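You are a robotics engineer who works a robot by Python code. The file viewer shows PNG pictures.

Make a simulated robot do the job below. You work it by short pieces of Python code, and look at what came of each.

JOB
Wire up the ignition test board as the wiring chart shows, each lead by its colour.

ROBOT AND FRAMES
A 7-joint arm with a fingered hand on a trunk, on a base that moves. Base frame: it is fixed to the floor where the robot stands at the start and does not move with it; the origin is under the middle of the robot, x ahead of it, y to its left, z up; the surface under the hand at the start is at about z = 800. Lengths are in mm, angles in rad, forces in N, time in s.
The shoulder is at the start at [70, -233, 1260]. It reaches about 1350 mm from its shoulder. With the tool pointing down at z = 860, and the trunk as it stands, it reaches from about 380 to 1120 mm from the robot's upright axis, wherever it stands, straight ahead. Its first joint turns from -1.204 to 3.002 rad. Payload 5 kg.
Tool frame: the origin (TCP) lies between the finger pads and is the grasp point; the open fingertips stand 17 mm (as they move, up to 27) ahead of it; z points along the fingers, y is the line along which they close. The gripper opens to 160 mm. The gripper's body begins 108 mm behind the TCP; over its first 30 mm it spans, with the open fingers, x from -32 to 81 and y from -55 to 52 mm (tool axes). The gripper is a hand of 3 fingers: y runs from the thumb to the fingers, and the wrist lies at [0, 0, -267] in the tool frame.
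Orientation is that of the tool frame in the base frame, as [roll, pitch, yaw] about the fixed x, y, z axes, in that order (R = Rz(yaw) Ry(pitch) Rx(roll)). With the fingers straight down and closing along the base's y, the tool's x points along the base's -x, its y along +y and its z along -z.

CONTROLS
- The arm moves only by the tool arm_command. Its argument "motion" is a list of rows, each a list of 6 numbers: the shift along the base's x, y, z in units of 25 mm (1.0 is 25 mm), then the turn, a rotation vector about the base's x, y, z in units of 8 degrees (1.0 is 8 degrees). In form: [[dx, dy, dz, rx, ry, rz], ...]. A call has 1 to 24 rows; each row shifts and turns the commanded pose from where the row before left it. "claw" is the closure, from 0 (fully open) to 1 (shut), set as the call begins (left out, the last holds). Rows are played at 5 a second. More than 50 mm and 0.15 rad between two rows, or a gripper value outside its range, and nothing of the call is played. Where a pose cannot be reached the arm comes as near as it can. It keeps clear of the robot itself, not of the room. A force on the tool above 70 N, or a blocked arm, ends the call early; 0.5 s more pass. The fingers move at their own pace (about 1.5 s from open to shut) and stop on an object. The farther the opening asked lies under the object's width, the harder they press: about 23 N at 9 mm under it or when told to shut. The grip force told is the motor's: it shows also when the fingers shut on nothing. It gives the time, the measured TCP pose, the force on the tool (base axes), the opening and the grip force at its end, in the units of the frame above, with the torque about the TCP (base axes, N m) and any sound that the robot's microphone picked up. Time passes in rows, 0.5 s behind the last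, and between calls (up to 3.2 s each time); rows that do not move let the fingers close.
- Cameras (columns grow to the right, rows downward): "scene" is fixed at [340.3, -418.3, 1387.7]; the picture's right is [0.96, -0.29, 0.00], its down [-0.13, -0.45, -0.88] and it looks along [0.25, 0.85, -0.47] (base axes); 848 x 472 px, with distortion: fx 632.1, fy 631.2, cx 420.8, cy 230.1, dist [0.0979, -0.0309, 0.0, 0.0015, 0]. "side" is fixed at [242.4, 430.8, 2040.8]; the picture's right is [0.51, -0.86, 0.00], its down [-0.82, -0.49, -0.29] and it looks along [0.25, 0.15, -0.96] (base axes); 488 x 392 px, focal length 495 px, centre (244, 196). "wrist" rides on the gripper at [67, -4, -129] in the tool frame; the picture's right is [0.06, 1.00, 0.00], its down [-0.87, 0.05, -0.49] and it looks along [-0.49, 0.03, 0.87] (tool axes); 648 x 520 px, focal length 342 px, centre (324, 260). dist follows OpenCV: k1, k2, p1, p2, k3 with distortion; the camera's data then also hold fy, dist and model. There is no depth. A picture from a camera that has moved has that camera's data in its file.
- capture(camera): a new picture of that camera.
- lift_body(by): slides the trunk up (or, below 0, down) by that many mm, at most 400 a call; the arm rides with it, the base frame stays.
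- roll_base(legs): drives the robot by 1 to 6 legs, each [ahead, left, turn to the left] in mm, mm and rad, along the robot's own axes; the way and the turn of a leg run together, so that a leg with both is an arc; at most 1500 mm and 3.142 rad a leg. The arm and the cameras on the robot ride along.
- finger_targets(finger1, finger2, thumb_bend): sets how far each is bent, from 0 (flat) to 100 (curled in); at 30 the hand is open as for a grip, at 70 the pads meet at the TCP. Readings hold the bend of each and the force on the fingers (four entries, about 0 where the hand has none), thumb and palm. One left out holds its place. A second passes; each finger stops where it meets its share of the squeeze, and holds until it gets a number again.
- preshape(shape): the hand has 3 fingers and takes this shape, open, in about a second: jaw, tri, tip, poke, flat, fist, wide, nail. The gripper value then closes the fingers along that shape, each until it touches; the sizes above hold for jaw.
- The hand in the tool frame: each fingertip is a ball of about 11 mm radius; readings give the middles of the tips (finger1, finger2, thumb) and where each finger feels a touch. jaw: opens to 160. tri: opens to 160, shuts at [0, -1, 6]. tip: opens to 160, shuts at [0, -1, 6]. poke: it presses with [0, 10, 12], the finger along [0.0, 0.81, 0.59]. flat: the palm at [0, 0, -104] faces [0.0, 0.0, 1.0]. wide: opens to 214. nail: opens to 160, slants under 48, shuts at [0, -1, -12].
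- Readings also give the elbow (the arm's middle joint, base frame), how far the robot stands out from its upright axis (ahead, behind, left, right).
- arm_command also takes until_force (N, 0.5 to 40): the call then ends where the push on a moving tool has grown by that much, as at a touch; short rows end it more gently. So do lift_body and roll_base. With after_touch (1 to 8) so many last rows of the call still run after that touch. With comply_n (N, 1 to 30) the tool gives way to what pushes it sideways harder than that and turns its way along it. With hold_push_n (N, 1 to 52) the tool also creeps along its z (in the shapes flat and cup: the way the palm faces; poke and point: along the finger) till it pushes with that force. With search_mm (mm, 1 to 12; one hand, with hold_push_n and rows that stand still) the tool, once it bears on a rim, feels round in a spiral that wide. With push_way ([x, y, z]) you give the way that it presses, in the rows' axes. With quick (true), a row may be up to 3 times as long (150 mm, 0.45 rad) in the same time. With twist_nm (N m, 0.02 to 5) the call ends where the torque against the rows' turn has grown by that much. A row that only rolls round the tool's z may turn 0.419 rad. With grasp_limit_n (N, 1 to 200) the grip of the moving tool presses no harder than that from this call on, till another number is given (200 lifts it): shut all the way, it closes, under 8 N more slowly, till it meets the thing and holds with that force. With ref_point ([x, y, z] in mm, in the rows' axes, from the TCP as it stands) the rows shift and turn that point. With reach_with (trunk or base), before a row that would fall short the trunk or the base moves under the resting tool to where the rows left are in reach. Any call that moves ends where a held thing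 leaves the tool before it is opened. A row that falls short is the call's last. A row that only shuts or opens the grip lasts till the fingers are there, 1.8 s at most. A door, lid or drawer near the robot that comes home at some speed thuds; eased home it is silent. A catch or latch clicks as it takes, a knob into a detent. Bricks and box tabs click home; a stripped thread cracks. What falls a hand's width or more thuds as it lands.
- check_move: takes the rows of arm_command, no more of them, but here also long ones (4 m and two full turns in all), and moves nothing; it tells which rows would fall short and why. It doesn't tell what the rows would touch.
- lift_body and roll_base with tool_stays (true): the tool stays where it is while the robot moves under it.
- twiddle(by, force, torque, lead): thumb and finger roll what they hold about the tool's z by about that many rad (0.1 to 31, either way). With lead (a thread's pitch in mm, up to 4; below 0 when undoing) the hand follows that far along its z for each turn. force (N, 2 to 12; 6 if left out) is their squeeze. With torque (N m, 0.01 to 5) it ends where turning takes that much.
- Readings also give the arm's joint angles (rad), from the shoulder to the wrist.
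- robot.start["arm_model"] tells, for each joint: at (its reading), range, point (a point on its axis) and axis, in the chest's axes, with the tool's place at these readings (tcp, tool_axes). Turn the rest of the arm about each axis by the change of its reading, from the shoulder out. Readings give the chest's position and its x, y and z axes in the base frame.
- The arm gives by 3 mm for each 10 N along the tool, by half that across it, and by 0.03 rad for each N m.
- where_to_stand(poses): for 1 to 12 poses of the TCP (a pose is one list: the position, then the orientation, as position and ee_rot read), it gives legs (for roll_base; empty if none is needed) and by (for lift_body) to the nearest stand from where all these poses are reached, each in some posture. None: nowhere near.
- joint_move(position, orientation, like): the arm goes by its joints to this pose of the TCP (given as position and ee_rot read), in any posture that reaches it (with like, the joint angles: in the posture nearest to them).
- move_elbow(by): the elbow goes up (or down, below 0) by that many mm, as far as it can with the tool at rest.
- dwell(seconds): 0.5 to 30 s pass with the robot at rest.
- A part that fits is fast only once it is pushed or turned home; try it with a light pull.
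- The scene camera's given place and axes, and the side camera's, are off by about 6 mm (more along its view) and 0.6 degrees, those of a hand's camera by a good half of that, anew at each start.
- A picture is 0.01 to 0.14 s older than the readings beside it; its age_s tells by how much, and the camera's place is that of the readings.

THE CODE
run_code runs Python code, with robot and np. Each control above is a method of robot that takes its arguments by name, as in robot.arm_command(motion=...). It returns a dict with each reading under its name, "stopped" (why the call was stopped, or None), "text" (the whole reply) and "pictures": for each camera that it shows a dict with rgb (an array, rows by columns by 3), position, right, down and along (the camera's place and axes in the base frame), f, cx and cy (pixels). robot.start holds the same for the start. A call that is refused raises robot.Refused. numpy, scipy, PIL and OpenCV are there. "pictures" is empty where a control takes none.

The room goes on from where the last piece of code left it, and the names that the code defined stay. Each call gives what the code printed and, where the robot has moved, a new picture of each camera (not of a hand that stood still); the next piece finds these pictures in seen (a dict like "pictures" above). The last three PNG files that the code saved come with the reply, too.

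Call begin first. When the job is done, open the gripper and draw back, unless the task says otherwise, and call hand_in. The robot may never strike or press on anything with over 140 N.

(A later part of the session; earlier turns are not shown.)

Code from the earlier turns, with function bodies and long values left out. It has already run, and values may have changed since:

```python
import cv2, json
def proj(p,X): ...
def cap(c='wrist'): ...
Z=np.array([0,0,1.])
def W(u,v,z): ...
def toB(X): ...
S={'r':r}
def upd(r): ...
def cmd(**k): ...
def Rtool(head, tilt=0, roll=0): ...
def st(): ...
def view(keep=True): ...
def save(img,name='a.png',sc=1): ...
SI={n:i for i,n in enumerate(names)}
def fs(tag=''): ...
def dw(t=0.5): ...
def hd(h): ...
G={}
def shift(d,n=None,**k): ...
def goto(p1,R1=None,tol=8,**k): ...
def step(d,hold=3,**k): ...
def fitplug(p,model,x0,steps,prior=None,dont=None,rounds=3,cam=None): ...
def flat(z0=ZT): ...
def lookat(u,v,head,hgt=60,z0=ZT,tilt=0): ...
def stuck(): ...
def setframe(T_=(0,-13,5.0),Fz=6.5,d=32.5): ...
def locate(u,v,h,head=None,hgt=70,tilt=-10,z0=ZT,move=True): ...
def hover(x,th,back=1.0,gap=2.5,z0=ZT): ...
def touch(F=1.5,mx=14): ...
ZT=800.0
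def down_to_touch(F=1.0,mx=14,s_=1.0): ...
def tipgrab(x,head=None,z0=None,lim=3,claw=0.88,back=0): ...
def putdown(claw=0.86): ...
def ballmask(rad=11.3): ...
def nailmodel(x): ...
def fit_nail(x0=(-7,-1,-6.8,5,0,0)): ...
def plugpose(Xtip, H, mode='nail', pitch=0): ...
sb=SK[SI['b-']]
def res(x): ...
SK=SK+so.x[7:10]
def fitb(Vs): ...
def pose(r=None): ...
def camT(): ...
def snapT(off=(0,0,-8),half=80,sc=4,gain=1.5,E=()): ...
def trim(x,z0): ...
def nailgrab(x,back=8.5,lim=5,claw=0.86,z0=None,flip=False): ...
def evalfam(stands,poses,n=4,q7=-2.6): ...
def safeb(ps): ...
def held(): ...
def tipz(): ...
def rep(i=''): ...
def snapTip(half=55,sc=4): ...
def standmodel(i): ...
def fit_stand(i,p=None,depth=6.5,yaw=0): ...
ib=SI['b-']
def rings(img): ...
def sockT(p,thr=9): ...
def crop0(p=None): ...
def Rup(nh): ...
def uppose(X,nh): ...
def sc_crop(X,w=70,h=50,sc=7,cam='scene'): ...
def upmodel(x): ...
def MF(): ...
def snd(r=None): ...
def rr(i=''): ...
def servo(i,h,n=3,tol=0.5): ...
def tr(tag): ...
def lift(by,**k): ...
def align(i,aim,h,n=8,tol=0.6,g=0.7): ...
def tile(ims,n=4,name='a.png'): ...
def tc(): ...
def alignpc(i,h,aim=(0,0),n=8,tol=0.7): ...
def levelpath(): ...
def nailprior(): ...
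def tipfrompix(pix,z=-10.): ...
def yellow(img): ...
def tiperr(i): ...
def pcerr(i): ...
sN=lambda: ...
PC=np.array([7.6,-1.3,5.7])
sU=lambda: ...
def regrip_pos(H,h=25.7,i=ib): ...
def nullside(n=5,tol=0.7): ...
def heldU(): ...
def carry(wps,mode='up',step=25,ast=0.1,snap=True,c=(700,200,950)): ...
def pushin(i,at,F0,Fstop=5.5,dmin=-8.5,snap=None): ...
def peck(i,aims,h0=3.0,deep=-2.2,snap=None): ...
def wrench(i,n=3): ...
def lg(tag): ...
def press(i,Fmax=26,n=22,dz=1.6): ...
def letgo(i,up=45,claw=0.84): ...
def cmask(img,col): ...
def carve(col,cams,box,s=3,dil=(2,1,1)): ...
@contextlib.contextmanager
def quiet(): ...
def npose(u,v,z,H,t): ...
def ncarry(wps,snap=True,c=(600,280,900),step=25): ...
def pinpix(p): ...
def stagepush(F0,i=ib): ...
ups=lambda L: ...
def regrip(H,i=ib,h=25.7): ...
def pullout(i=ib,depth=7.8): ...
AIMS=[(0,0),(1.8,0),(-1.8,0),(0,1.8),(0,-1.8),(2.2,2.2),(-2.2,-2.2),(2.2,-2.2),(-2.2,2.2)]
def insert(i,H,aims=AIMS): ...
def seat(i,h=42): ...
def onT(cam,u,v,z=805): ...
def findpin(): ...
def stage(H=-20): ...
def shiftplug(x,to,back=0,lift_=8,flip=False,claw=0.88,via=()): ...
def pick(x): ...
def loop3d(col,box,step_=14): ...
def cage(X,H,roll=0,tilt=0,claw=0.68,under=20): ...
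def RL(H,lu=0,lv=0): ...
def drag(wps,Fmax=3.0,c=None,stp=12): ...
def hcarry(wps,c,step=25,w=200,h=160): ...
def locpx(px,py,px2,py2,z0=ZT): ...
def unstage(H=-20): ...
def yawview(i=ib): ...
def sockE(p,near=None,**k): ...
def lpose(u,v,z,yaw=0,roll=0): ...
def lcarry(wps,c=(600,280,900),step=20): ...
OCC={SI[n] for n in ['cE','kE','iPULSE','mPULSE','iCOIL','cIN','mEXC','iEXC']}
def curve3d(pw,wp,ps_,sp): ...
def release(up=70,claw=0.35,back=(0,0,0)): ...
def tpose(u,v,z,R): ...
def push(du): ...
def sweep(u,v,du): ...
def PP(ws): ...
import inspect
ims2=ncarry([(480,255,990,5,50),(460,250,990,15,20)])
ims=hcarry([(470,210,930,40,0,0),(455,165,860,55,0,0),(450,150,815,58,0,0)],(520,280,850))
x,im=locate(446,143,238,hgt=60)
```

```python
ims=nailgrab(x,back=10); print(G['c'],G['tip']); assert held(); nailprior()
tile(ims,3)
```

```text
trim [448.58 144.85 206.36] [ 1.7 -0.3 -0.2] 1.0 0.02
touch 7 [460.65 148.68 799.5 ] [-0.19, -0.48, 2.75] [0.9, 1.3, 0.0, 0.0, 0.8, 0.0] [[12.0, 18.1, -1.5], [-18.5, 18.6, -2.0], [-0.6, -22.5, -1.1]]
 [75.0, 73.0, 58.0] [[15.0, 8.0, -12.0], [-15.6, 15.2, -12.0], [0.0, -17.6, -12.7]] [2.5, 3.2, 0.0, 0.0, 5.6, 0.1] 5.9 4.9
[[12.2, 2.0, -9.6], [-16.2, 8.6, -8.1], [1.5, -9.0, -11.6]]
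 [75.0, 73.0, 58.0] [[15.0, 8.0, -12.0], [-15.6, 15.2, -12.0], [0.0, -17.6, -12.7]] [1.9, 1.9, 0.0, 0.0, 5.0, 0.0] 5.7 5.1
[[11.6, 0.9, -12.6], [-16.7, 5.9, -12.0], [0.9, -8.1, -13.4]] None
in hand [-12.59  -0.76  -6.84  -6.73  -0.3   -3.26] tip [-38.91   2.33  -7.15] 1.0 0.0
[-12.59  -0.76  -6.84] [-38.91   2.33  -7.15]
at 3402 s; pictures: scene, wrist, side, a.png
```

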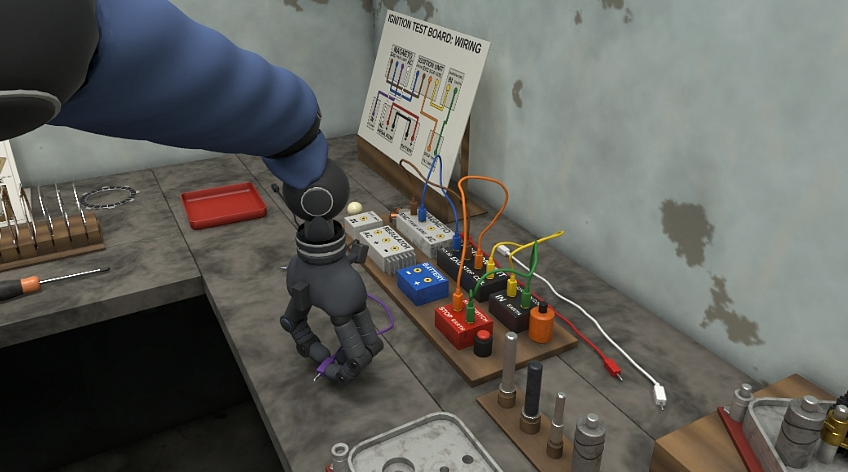

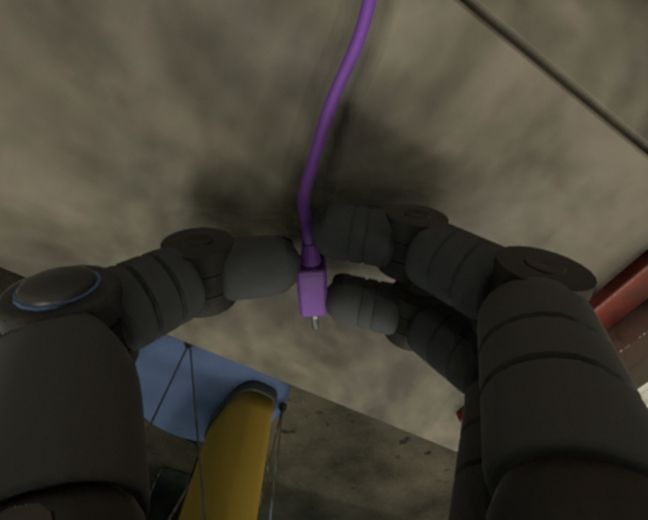

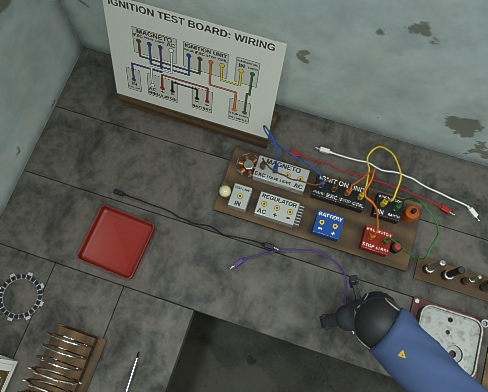

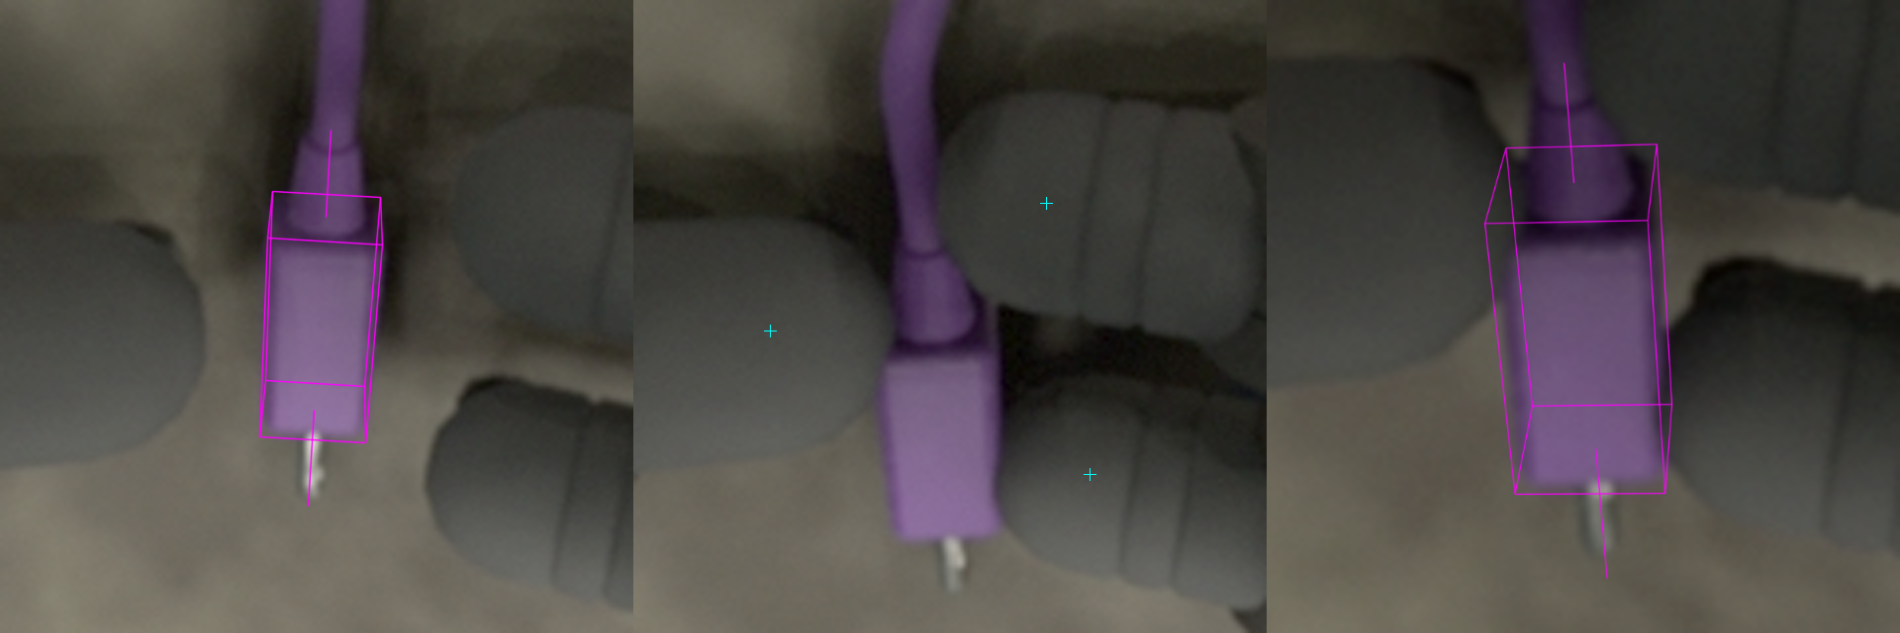

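```python
def nailgrab(x,back=8.0,lim=5,claw=0.86,z0=None,flip=False):
    z0=ZT if z0 is None else z0
    def tg(x):
        R=Rtool(x[2]+(0 if flip else 180),0);return W(x[0],x[1],z0)-hd(x[2])*back+R[:,1]*0.7,R
    c,R=tg(x)
    goto(c+Z*70,R)
    if S['r']['shape']!='nail': upd(robot.preshape(shape='nail'))
    cmd(motion=[[0]*6]*8,claw=claw)
    goto(c+Z*16,R,step=15); dw(0.5)
    x,im=trim(x,z0);c,R=tg(x);ims=[im]
    goto(np.r_[c[:2],pose()[0][2]],R); shift([0,0,z0+5-pose()[0][2]],n=3); step([0,0,0],1)
    for k in range(16):
        e=(c-pose()[0])[:2]
        r=step(np.r_[0.5*e,-1.0 if (np.linalg.norm(e)<1.5 or k>4) else 0],2)
        if r['mean force'][2]>1.4: break
    print('touch',k,toB(r['position']),'err',toB(np.r_[(c-pose()[0])[:2],0]).round(1),r['mean force'],r.get('touch'))
    r=cmd(motion=[[0]*6]*12,hold_push_n=3,claw=1.0,grasp_limit_n=lim); fs(); print(r.get('touch')); ims.append(snapT())
    r=step([0,0,8]); r=step([0,0,15]); fs(); print(r.get('touch'),r['stopped'])
    im=fit_nail((-back,-1,-6.5,5,0,0)); ims.append(cv2.resize(im,(640,640)))
    return ims
shift(-Z*12,n=2); putdown()
x,im=locate(447,145,206,hgt=60)
ims=nailgrab(x); print(G['c'],G['tip']); assert held(); nailprior()
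tile(ims,3)
```

```text
touch 10 [459.18 149.92 798.8 ] [0.77, -0.6, 3.85] [3.1, 3.7, 0.0, 0.0, 6.2, 0.0] [[12.4, 3.4, -9.0], [-16.0, 8.4, -7.9], [0.8, -8.5, -11.7]]
open [70.0, 70.0, 56.0] [[15.3, 21.9, -13.5], [-14.9, 21.3, -13.6], [0.4, -20.6, -13.2]] [0.7, 1.2, 0.0, 0.0, 0.4, 0.0] 23.1 0.1
plug [447.21 143.36 208.96] 1.0 0.01
trim [447.51 143.87 208.18] [ 0.3  0.5 -0.8] 1.0 0.02
touch 6 [455.39 148.5  798.4 ] err [ 0.  -0.4  0. ] [0.33, -0.25, 1.42] [[14.1, 17.9, -0.4], None, [0.4, -23.0, -0.9]]
 [74.0, 73.0, 59.0] [[15.1, 11.5, -12.1], [-14.9, 13.5, -12.8], [-0.2, -17.3, -13.5]] [2.5, 3.7, 0.0, 0.0, 6.4, 0.1] 6.2 4.7
[[13.8, 6.0, -8.1], [-14.1, 8.0, -7.5], [0.4, -9.8, -10.1]]
 [74.0, 73.0, 59.0] [[15.1, 11.5, -12.1], [-15.9, 13.2, -11.0], [-0.2, -17.3, -13.5]] [1.4, 2.2, 0.0, 0.1, 4.1, 0.1] 6.2 5.3
[[13.7, 3.8, -13.4], [-14.8, 4.3, -12.3], [-1.0, -7.1, -12.8]] None
in hand [-8.7  -1.29 -6.97  3.98 -0.45  2.84] tip [-35.14  -3.11  -7.26] 1.0 0.0
[-8.7  -1.29 -6.97] [-35.14  -3.11  -7.26]
at 3432 s; pictures: scene, wrist, side, a.png
```

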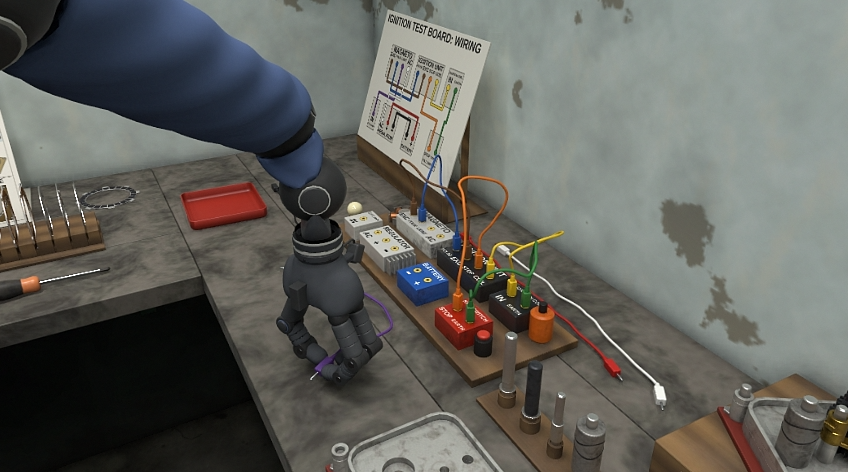

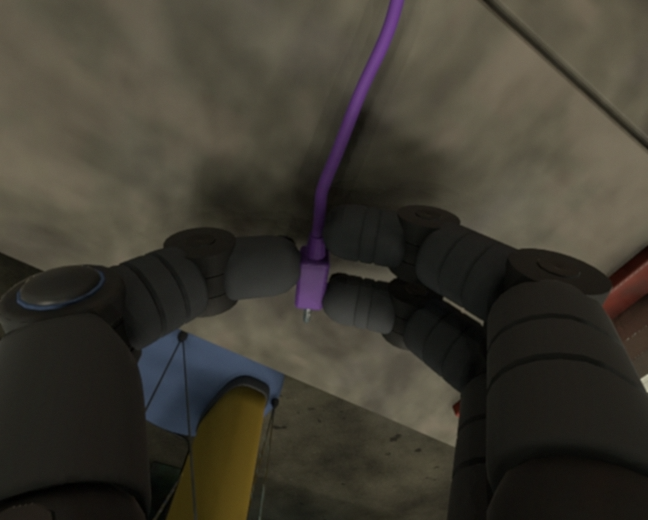

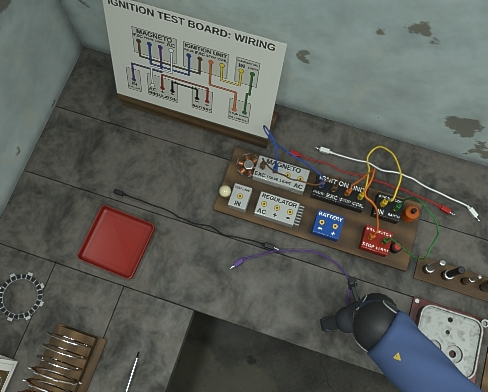

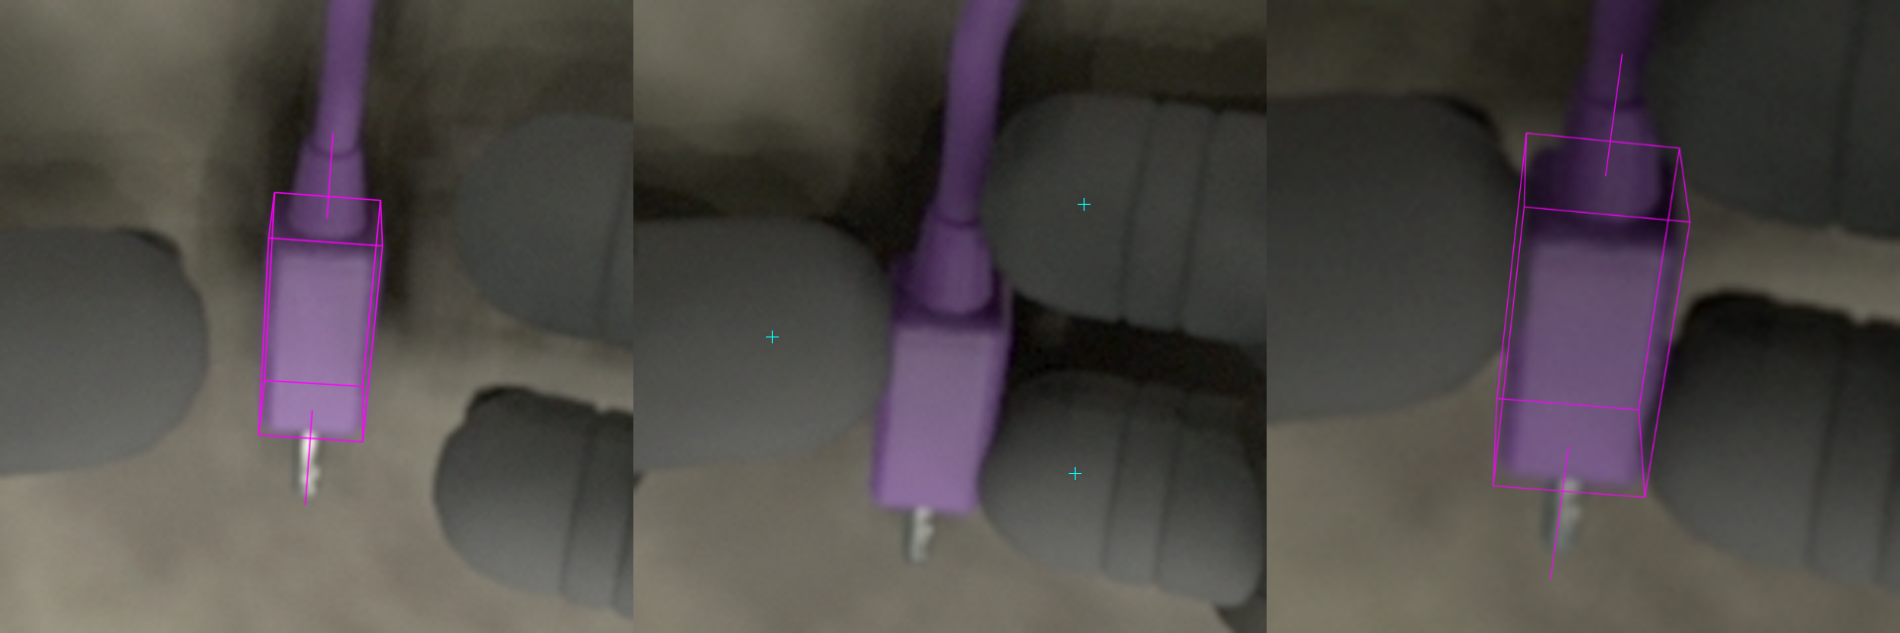

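```python
ims=ncarry([(430,190,900,25,5),(460,250,980,15,20),(480,255,985,5,50)])
ims2=lcarry([(520,250,980,0,35),(570,252,925,0,32),(600,258,890,0,20),(631,260,859,0,0)])
im=findpin(); fs()
tile(ims2[0::2]+ims2[1::2],4); save(im,'b.png')
```

```text
pin [306.38 316.3 ] 13.0 pitch -8.0 [-31.73  -2.63  -6.1 ]
 [74.0, 73.0, 59.0] [[15.1, 11.5, -12.1], [-15.9, 13.2, -11.0], [-0.2, -17.3, -13.5]] [1.3, 2.1, 0.1, 0.0, 4.1, 0.1] 6.0 4.7
at 3446 s; pictures: scene, wrist, side, a.png, b.png
```

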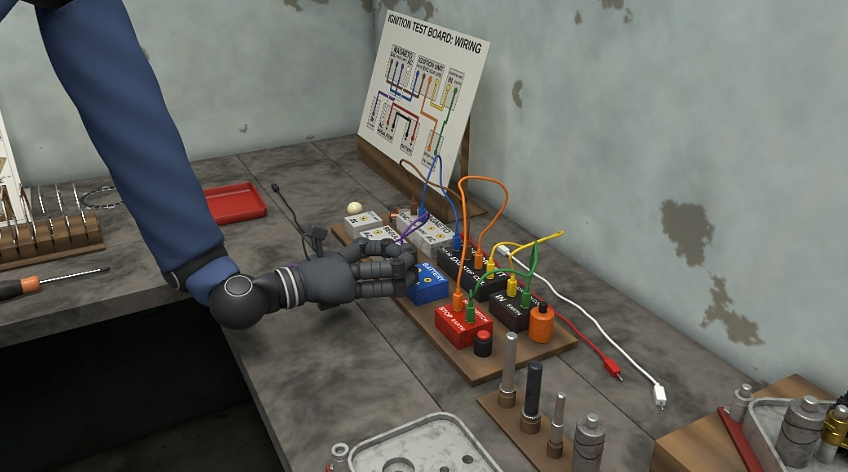

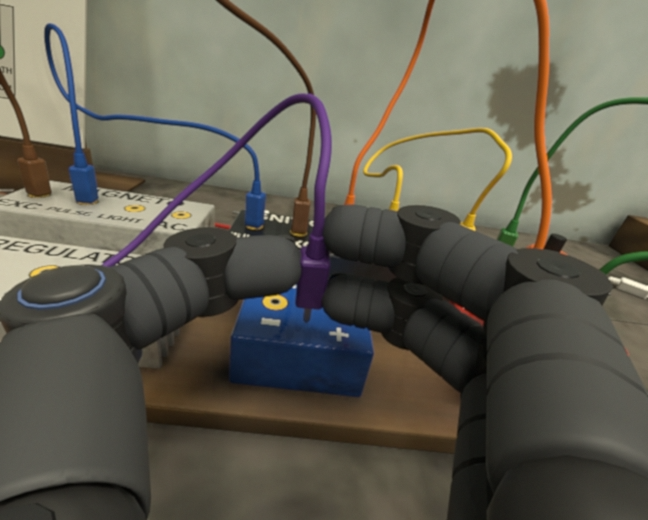

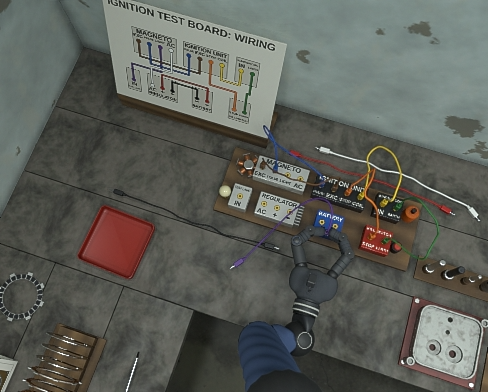

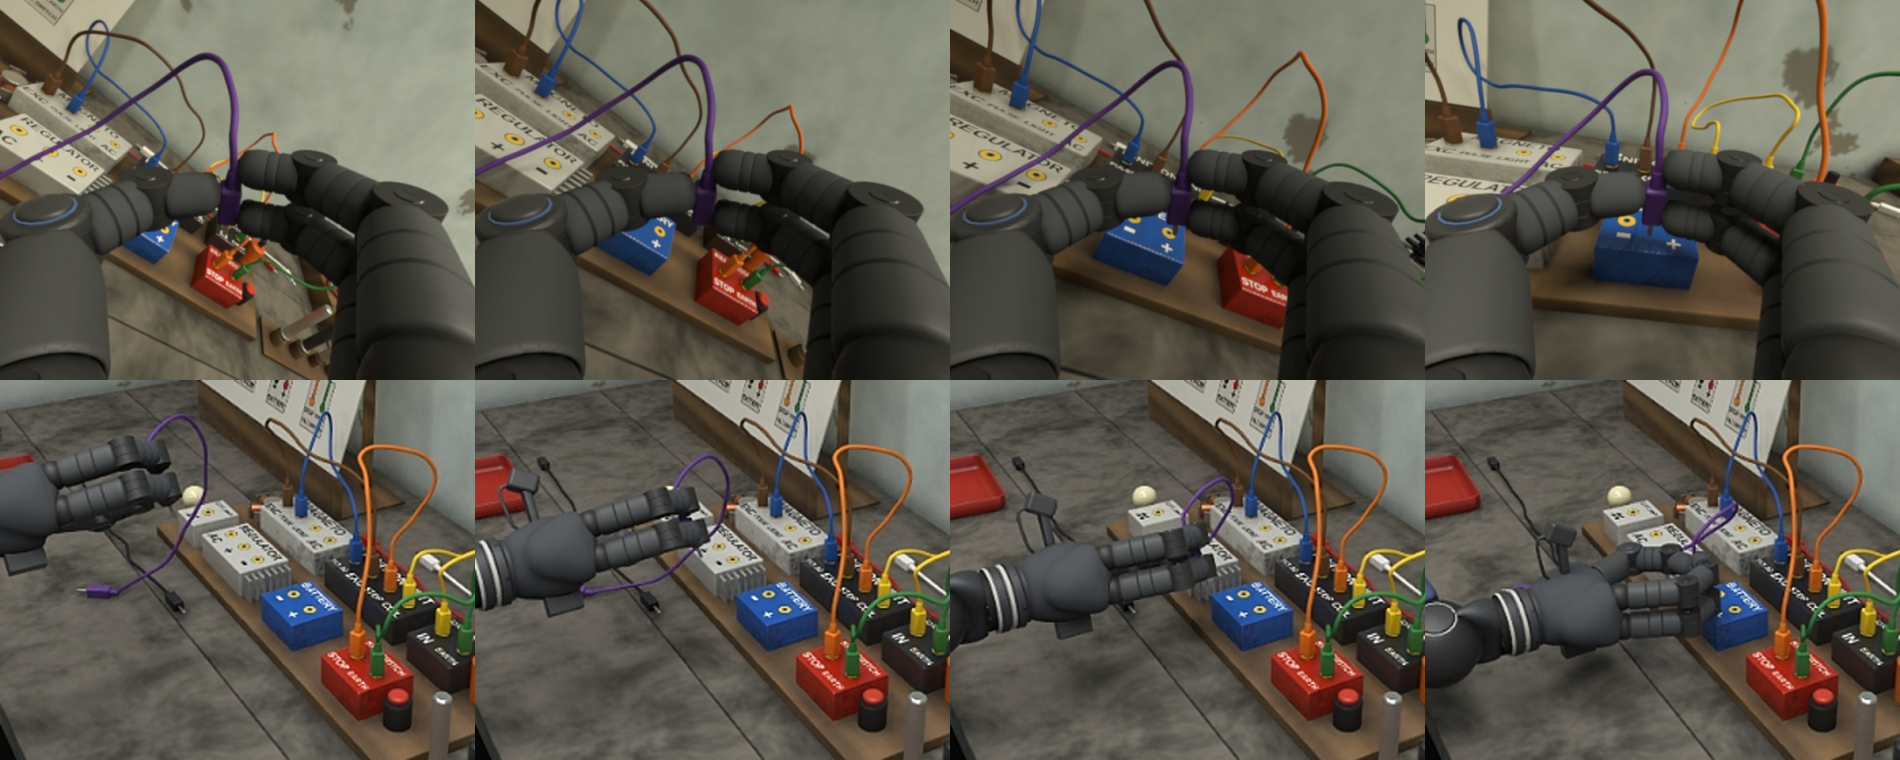

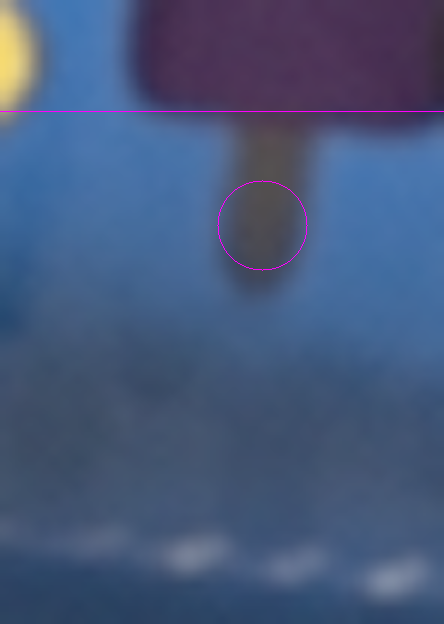

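```python
G['pitch']=-4; print(tipfrompix(np.array([306.3,318.0]),-6.8))
ims=stage(-23)
tile(ims+[yawview()],5)
```

```text
[-32.13  -2.62  -6.8 ]
aim (0, 0) at [ 0.4 -0.3  3.7]: [0.1 0.3 3.3] F-0.2 [ 1.1 -0.3  1.3] F0.2 [ 0.8 -0.6  0.9] F1.7 [ 0.2 -0.8  0.7] F2.6
aim (-2, 0) at [-2.4  0.1  2.7]: [-1.3  0.1  1.7] F-0.3 [-2.6 -0.3  1.7] F0.2 [-0.9 -0.3 -0.6] F-0.2 [-2.7 -0.7 -0. ] F0.2 [-1.1 -0.4 -2. ] F2.2 [-2.   0.1 -2.1] F4.4
aim (2, 0) at [1.8 0.5 3. ]: [1.5 0.2 2. ] F-0.0 [ 0.5 -0.3  2.3] F-0.1 [2.5 0.2 1.1] F0.5 [0.6 0.3 1.2] F1.4 [1.  0.5 0.5] F5.3
aim (4, 0) at [ 4.4 -0.5  2.7]: [ 5.4 -0.2  0.4] F-0.0 [ 3.6 -0.3  0.9] F0.0 [3.6 0.1 1.3] F0.6 [ 3.  -0.1  0.9] F1.8 [ 5.   0.  -1.1] F5.2
aim (0, 1.8) at [0.4 1.4 2.2]: [-1.4  2.3  1.4] F0.4 [-0.6  1.5  0.4] F0.9 [-0.8  1.8  0.1] F2.6
aim (0, -1.8) at [ 0.1 -1.9  2.5]: [-0.  -1.3  1.9] F-0.4 [-0.5 -1.7  1.2] F-0.1 [-0.2 -1.7 -0.5] F0.8 [-0.4 -1.3 -0.9] F2.4 [-0.6 -1.6 -2.4] F1.5
True [-0.64 -1.61]
[-0.2 -1.8 -2.6] F[-1.3  1.6  2. ] 
[-1.1 -1.4 -2.7] F[-1.1  1.5  4.6] 
[-1.  -1.9 -3. ] F[-1.5  2.   5.3] 
[-0.2 -1.5 -5.2] F[-1.1  1.1  6.9] 
[-0.7 -1.5 -5.6] F[-1.1  1.   7.6] 
[-1.8 -1.6 -5.1] F[-2.   1.5  9.6]
at 3528 s; pictures: scene, wrist, side, a.png
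```

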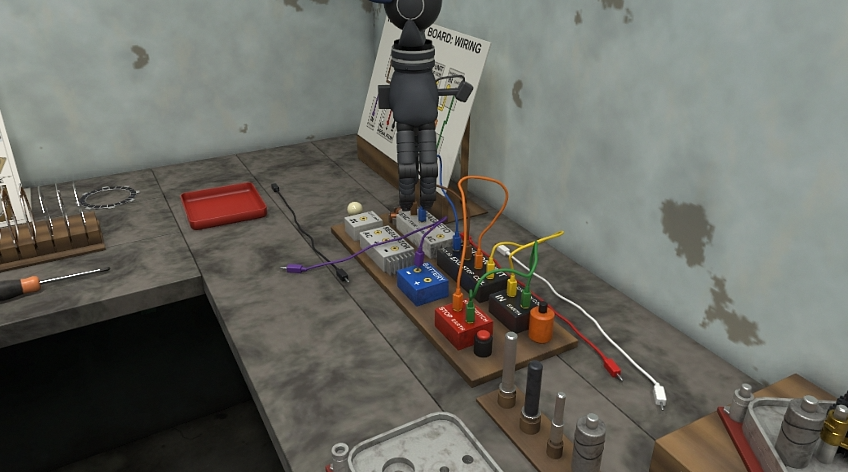

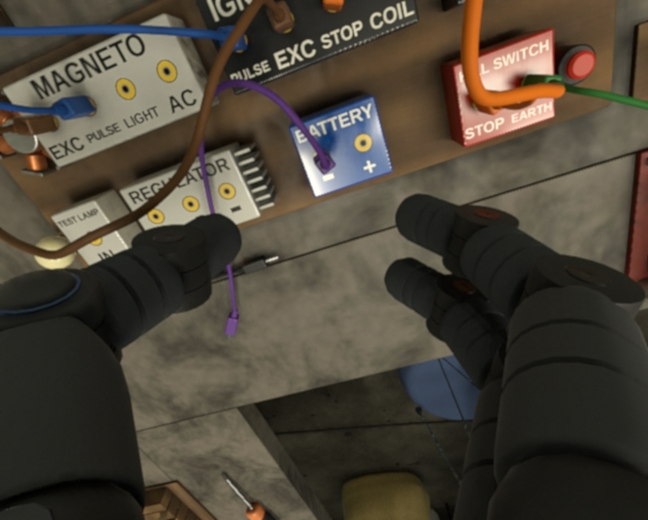

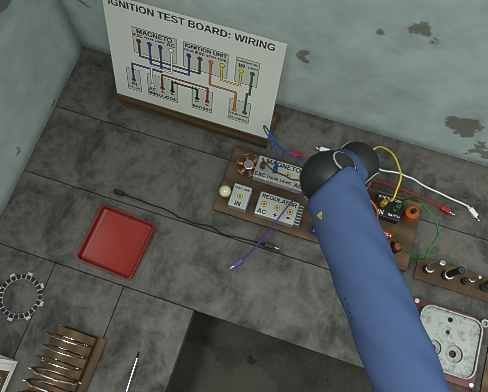

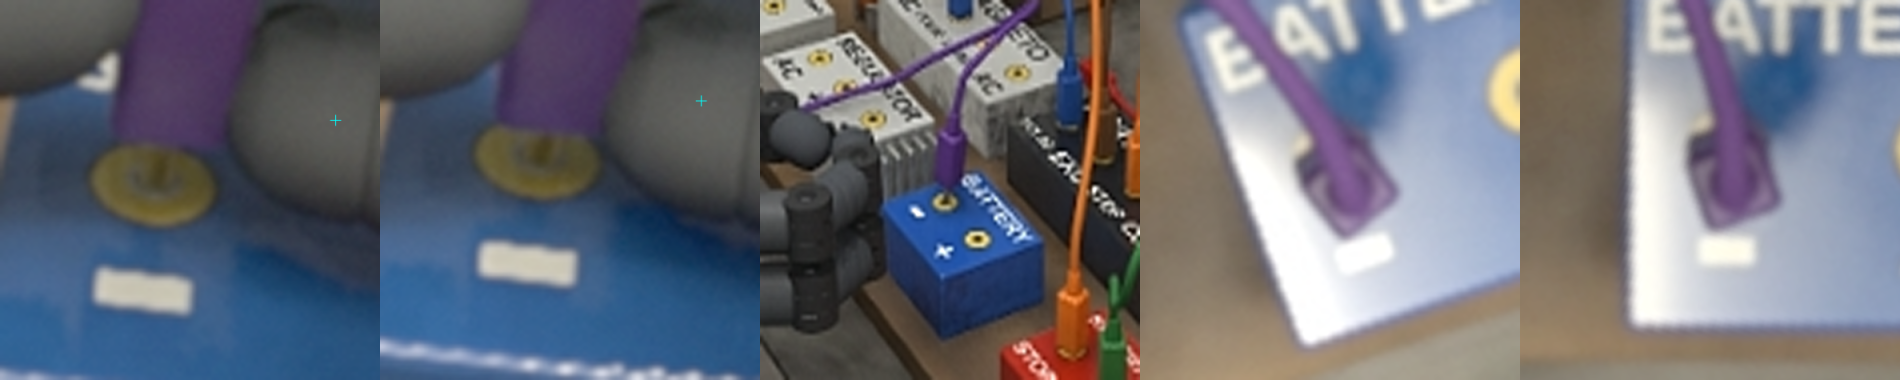

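```python
q=cap('scene'); 
c=proj(q,np.array([sb+Z*k for k in (0,7.5,31.5)])); c2=proj(q,np.array([SK[SI['kSTOP']]+Z*k for k in (0,24)]))
print(c,c2)
x0,y0=int(c[0][0])-20,int(c[0][1])-45
im=cv2.resize(q['rgb'][y0:y0+85,x0:x0+85],None,fx=10,fy=10,interpolation=cv2.INTER_CUBIC)
for p_ in list(c)+list(c2): cv2.drawMarker(im,tuple((((p_-[x0,y0])+.5)*10).astype(int).tolist()),(255,255,255),0,14,1)
tile([im,cv2.resize(yawview(),(850,850))],2); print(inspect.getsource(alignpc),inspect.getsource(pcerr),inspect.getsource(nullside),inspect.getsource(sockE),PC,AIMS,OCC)
```

```text
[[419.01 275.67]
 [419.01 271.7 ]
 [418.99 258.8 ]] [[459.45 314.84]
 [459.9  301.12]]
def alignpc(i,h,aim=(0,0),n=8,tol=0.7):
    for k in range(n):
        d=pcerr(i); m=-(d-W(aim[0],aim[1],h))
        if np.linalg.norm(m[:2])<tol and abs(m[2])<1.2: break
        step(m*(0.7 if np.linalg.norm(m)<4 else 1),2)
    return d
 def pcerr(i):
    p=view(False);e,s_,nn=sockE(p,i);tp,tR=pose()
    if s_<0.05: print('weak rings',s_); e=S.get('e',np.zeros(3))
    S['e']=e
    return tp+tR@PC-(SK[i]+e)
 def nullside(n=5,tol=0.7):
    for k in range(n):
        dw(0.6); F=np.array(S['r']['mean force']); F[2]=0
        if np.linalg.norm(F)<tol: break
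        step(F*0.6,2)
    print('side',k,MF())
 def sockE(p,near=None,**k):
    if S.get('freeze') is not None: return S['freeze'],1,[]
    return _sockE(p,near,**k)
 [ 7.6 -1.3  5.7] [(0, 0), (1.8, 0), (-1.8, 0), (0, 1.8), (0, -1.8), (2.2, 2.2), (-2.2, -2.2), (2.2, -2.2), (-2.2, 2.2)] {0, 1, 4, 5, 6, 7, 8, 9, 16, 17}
at 3528 s; pictures: a.png
```

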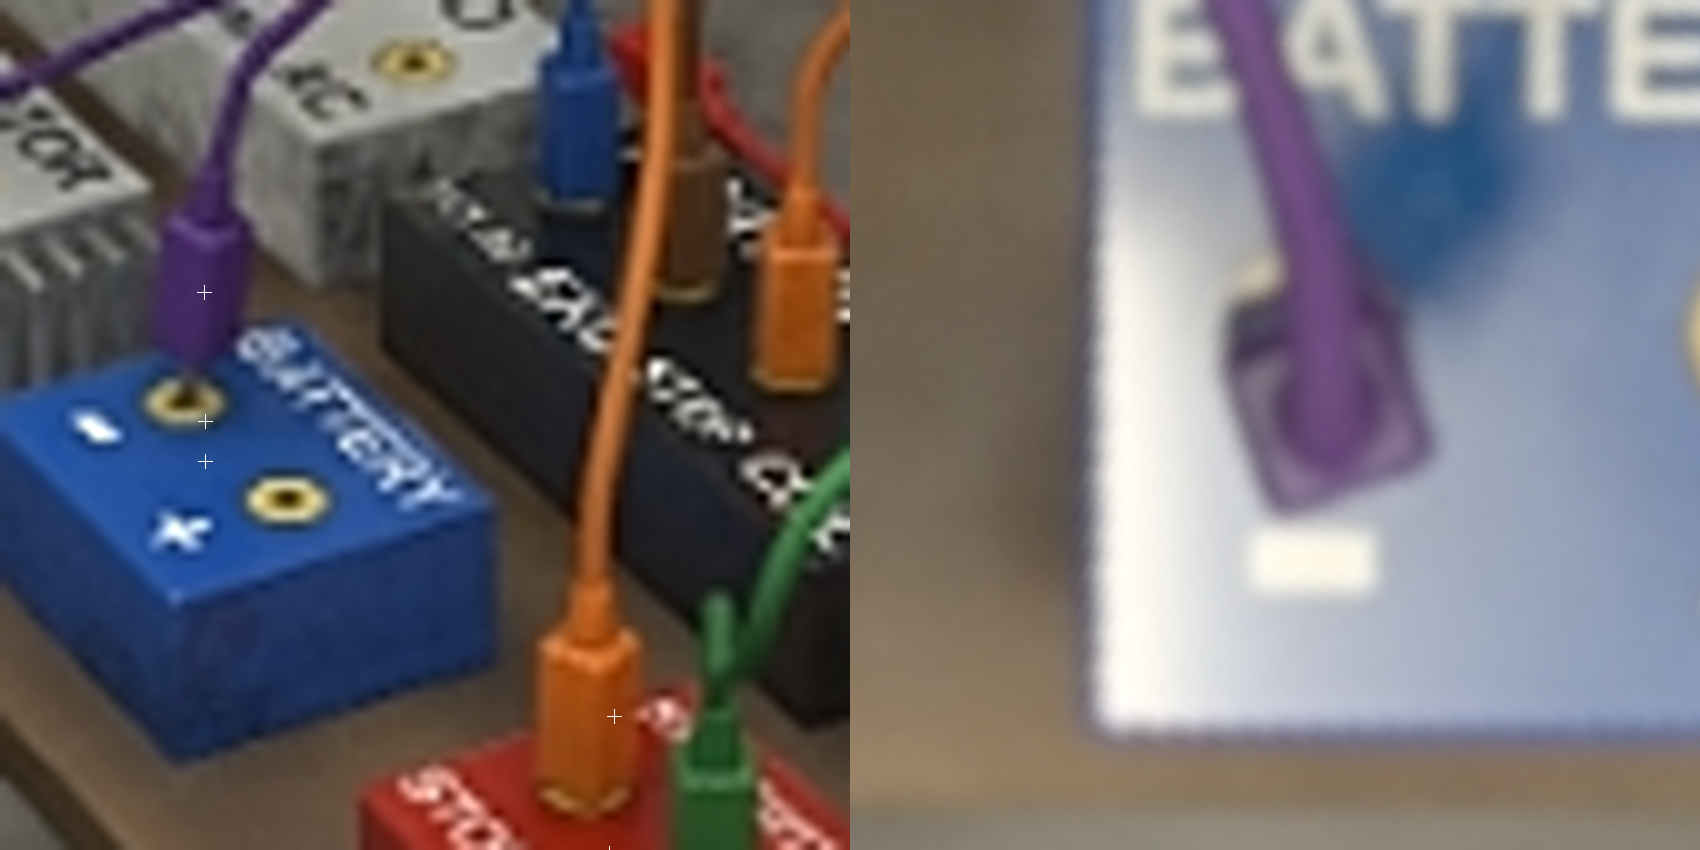

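```python
H=-10; R1=Rtool(H,0); i=ib; h=29.0
with quiet():
    goto(SK[i]+Z*88-R1@PC,R1); cmd(motion=[[0]*6]*4,claw=0.80)
    goto(SK[i]+Z*58-R1@PC,R1,step=15); alignpc(i,58,aim=(1,-3),n=2,tol=1.2); ims=[sU()]
    step([0,0,h-58+10],0); step([0,0,-10],1); d=alignpc(i,h,aim=(1.2,-2.8),tol=0.7)
print('pinch at',toB(d),MF()); ims.append(sU())
tile(ims,3)
```

```text
pinch at [ 1.55 -2.85 28.87] [ 0.15  0.24 -0.11]
at 3537 s; pictures: scene, wrist, side, a.png
```

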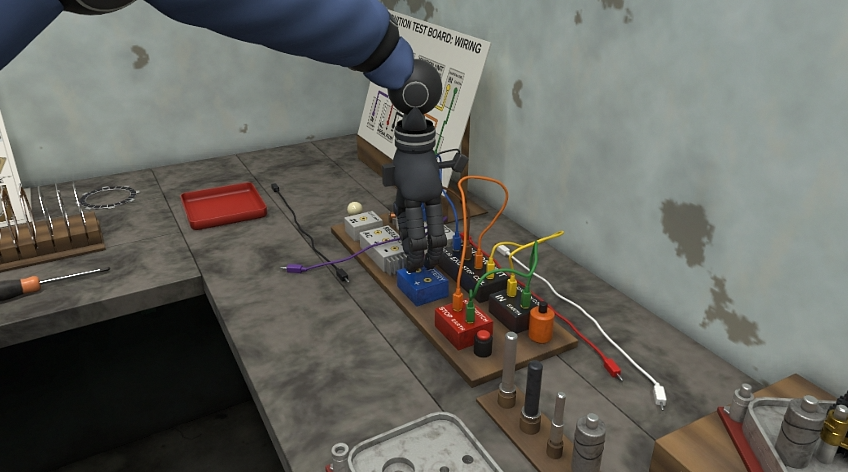

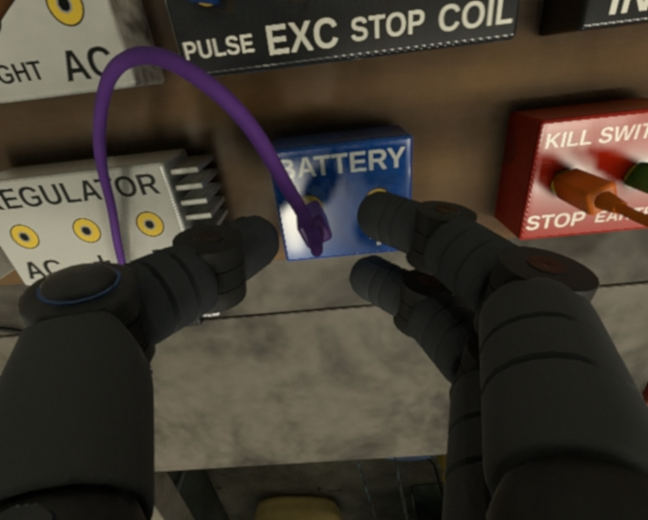

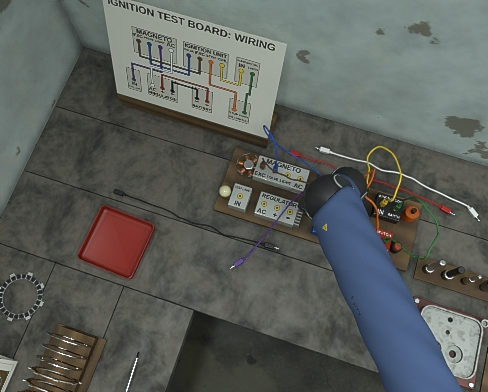

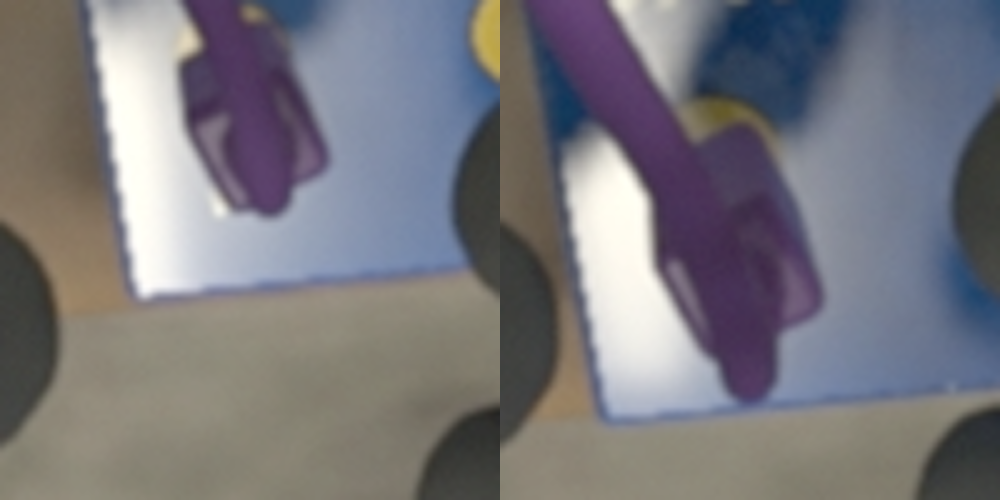

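```python
cmd(motion=[[0]*6]*10,claw=1.0,grasp_limit_n=12); fs('pinch'); print(MF(),S['r'].get('touch')); ims=[sU()]
assert heldU()
for k in range(7):
    d=pcerr(ib); m=-(d-W(0.4,0,0)); m[2]=0
    step(0.6*m+(-Z*1.0 if k>1 else 0),3); d=pcerr(ib); print(toB(d).round(1),MF().round(1),snd())
    if MF()[2]>5: break
ims.append(sU()); ims.append(sc_crop(sb+Z*15,40,40,6)); tile(ims,3)
```

```text
pinch [68.0, 73.0, 70.0] [[15.3, 14.2, 7.5], [-15.6, 3.4, 3.1], [0.6, -10.6, 3.7]] [7.9, 0.0, 0.1, 0.1, 9.2, 0.0] 1.2 11.9
[0.01 0.64 0.13] [[9.5, 8.7, 4.5], None, [5.5, -4.4, 6.0]]
[ 1.4 -1.7 30.1] [-0.  -0.2  0.4] []
[ 0.1  0.1 29. ] [ 0.3 -0.5  0.4] []
[ 0.1  0.3 28.5] [-0.2 -0.2  1.6] []
[-0.1 -0.1 28. ] [ 0.4 -0.   2.3] []
[-0.   0.1 27.8] [-0.1 -0.8  2.4] []
[ 0.7  0.8 27.1] [ 0.2 -1.1  3.4] []
[ 0.3  0.6 26.6] [ 0.3 -0.4  5.4] []
at 3547 s; pictures: scene, wrist, side, a.png
```

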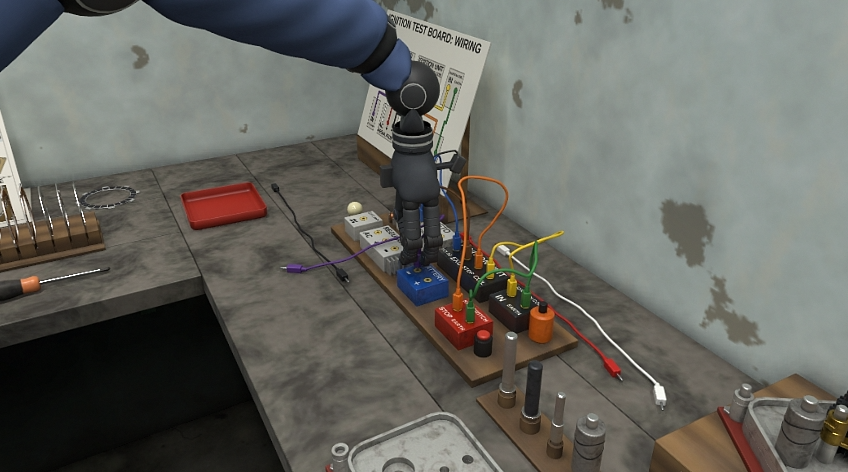

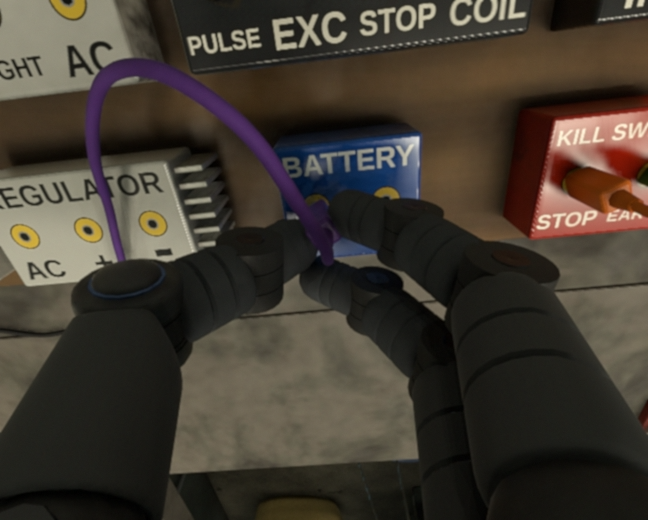

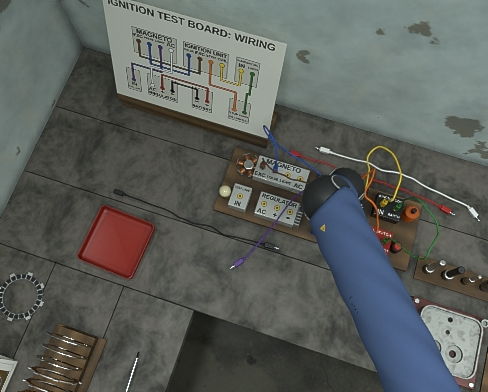

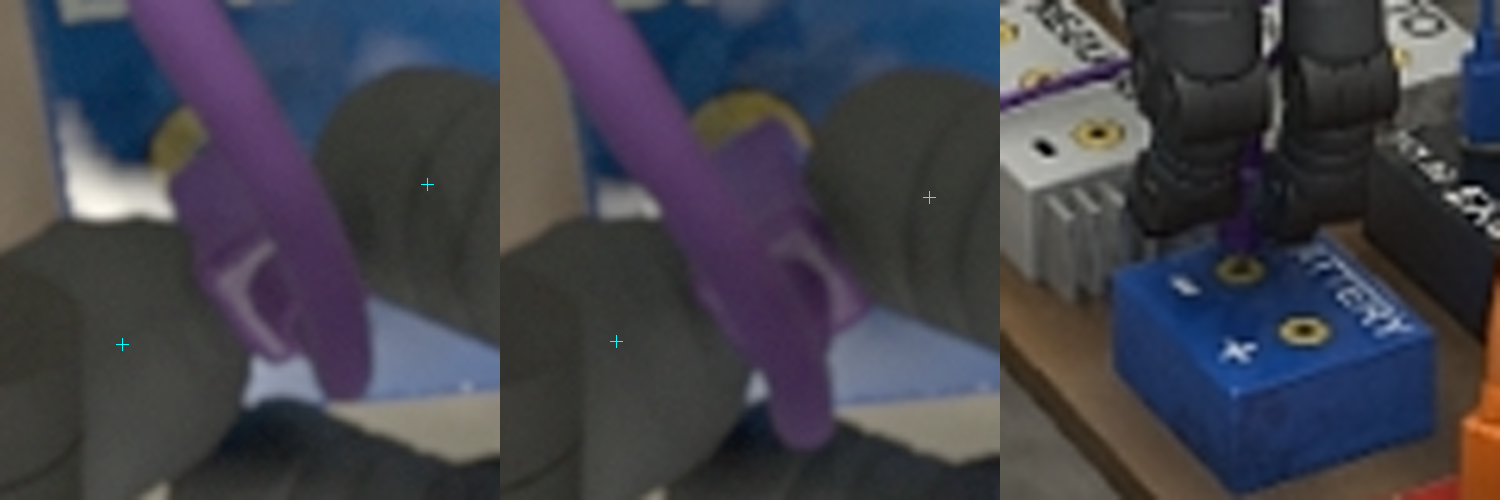

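```python
step(Z*1.2,2)
ims=pullout(depth=6.7)
it=SI['mLIGHT']; print(toB(SK[it]))
ims=carry([(661,277,885,-10),(620,320,890,20),(605,385,890,58),(660,393,885,60),(710,393,880,60)],c=(700,370,930))
print(MF()); tile(ims,3)
```

```text
side 1 [-0.15  0.24  3.03]
tip [ 7.45 -1.02 38.29]
['27.6 F1.0 ', '26.8 F0.1 ', '30.9 F0.3 ', '32.5 F-0.1 ', '33.6 F-0.1 ', '36.6 F-0.1 ']
out [68.0, 73.0, 70.0] [[14.8, 14.3, 5.8], [-15.8, 3.0, 3.3], [0.4, -10.7, 5.7]] [9.2, 0.0, 0.1, 0.0, 9.7, 0.0] 0.8 12.2
[753.38 392.93 847.39]
[0.6  0.38 0.3 ]
at 3561 s; pictures: scene, wrist, side, a.png
```

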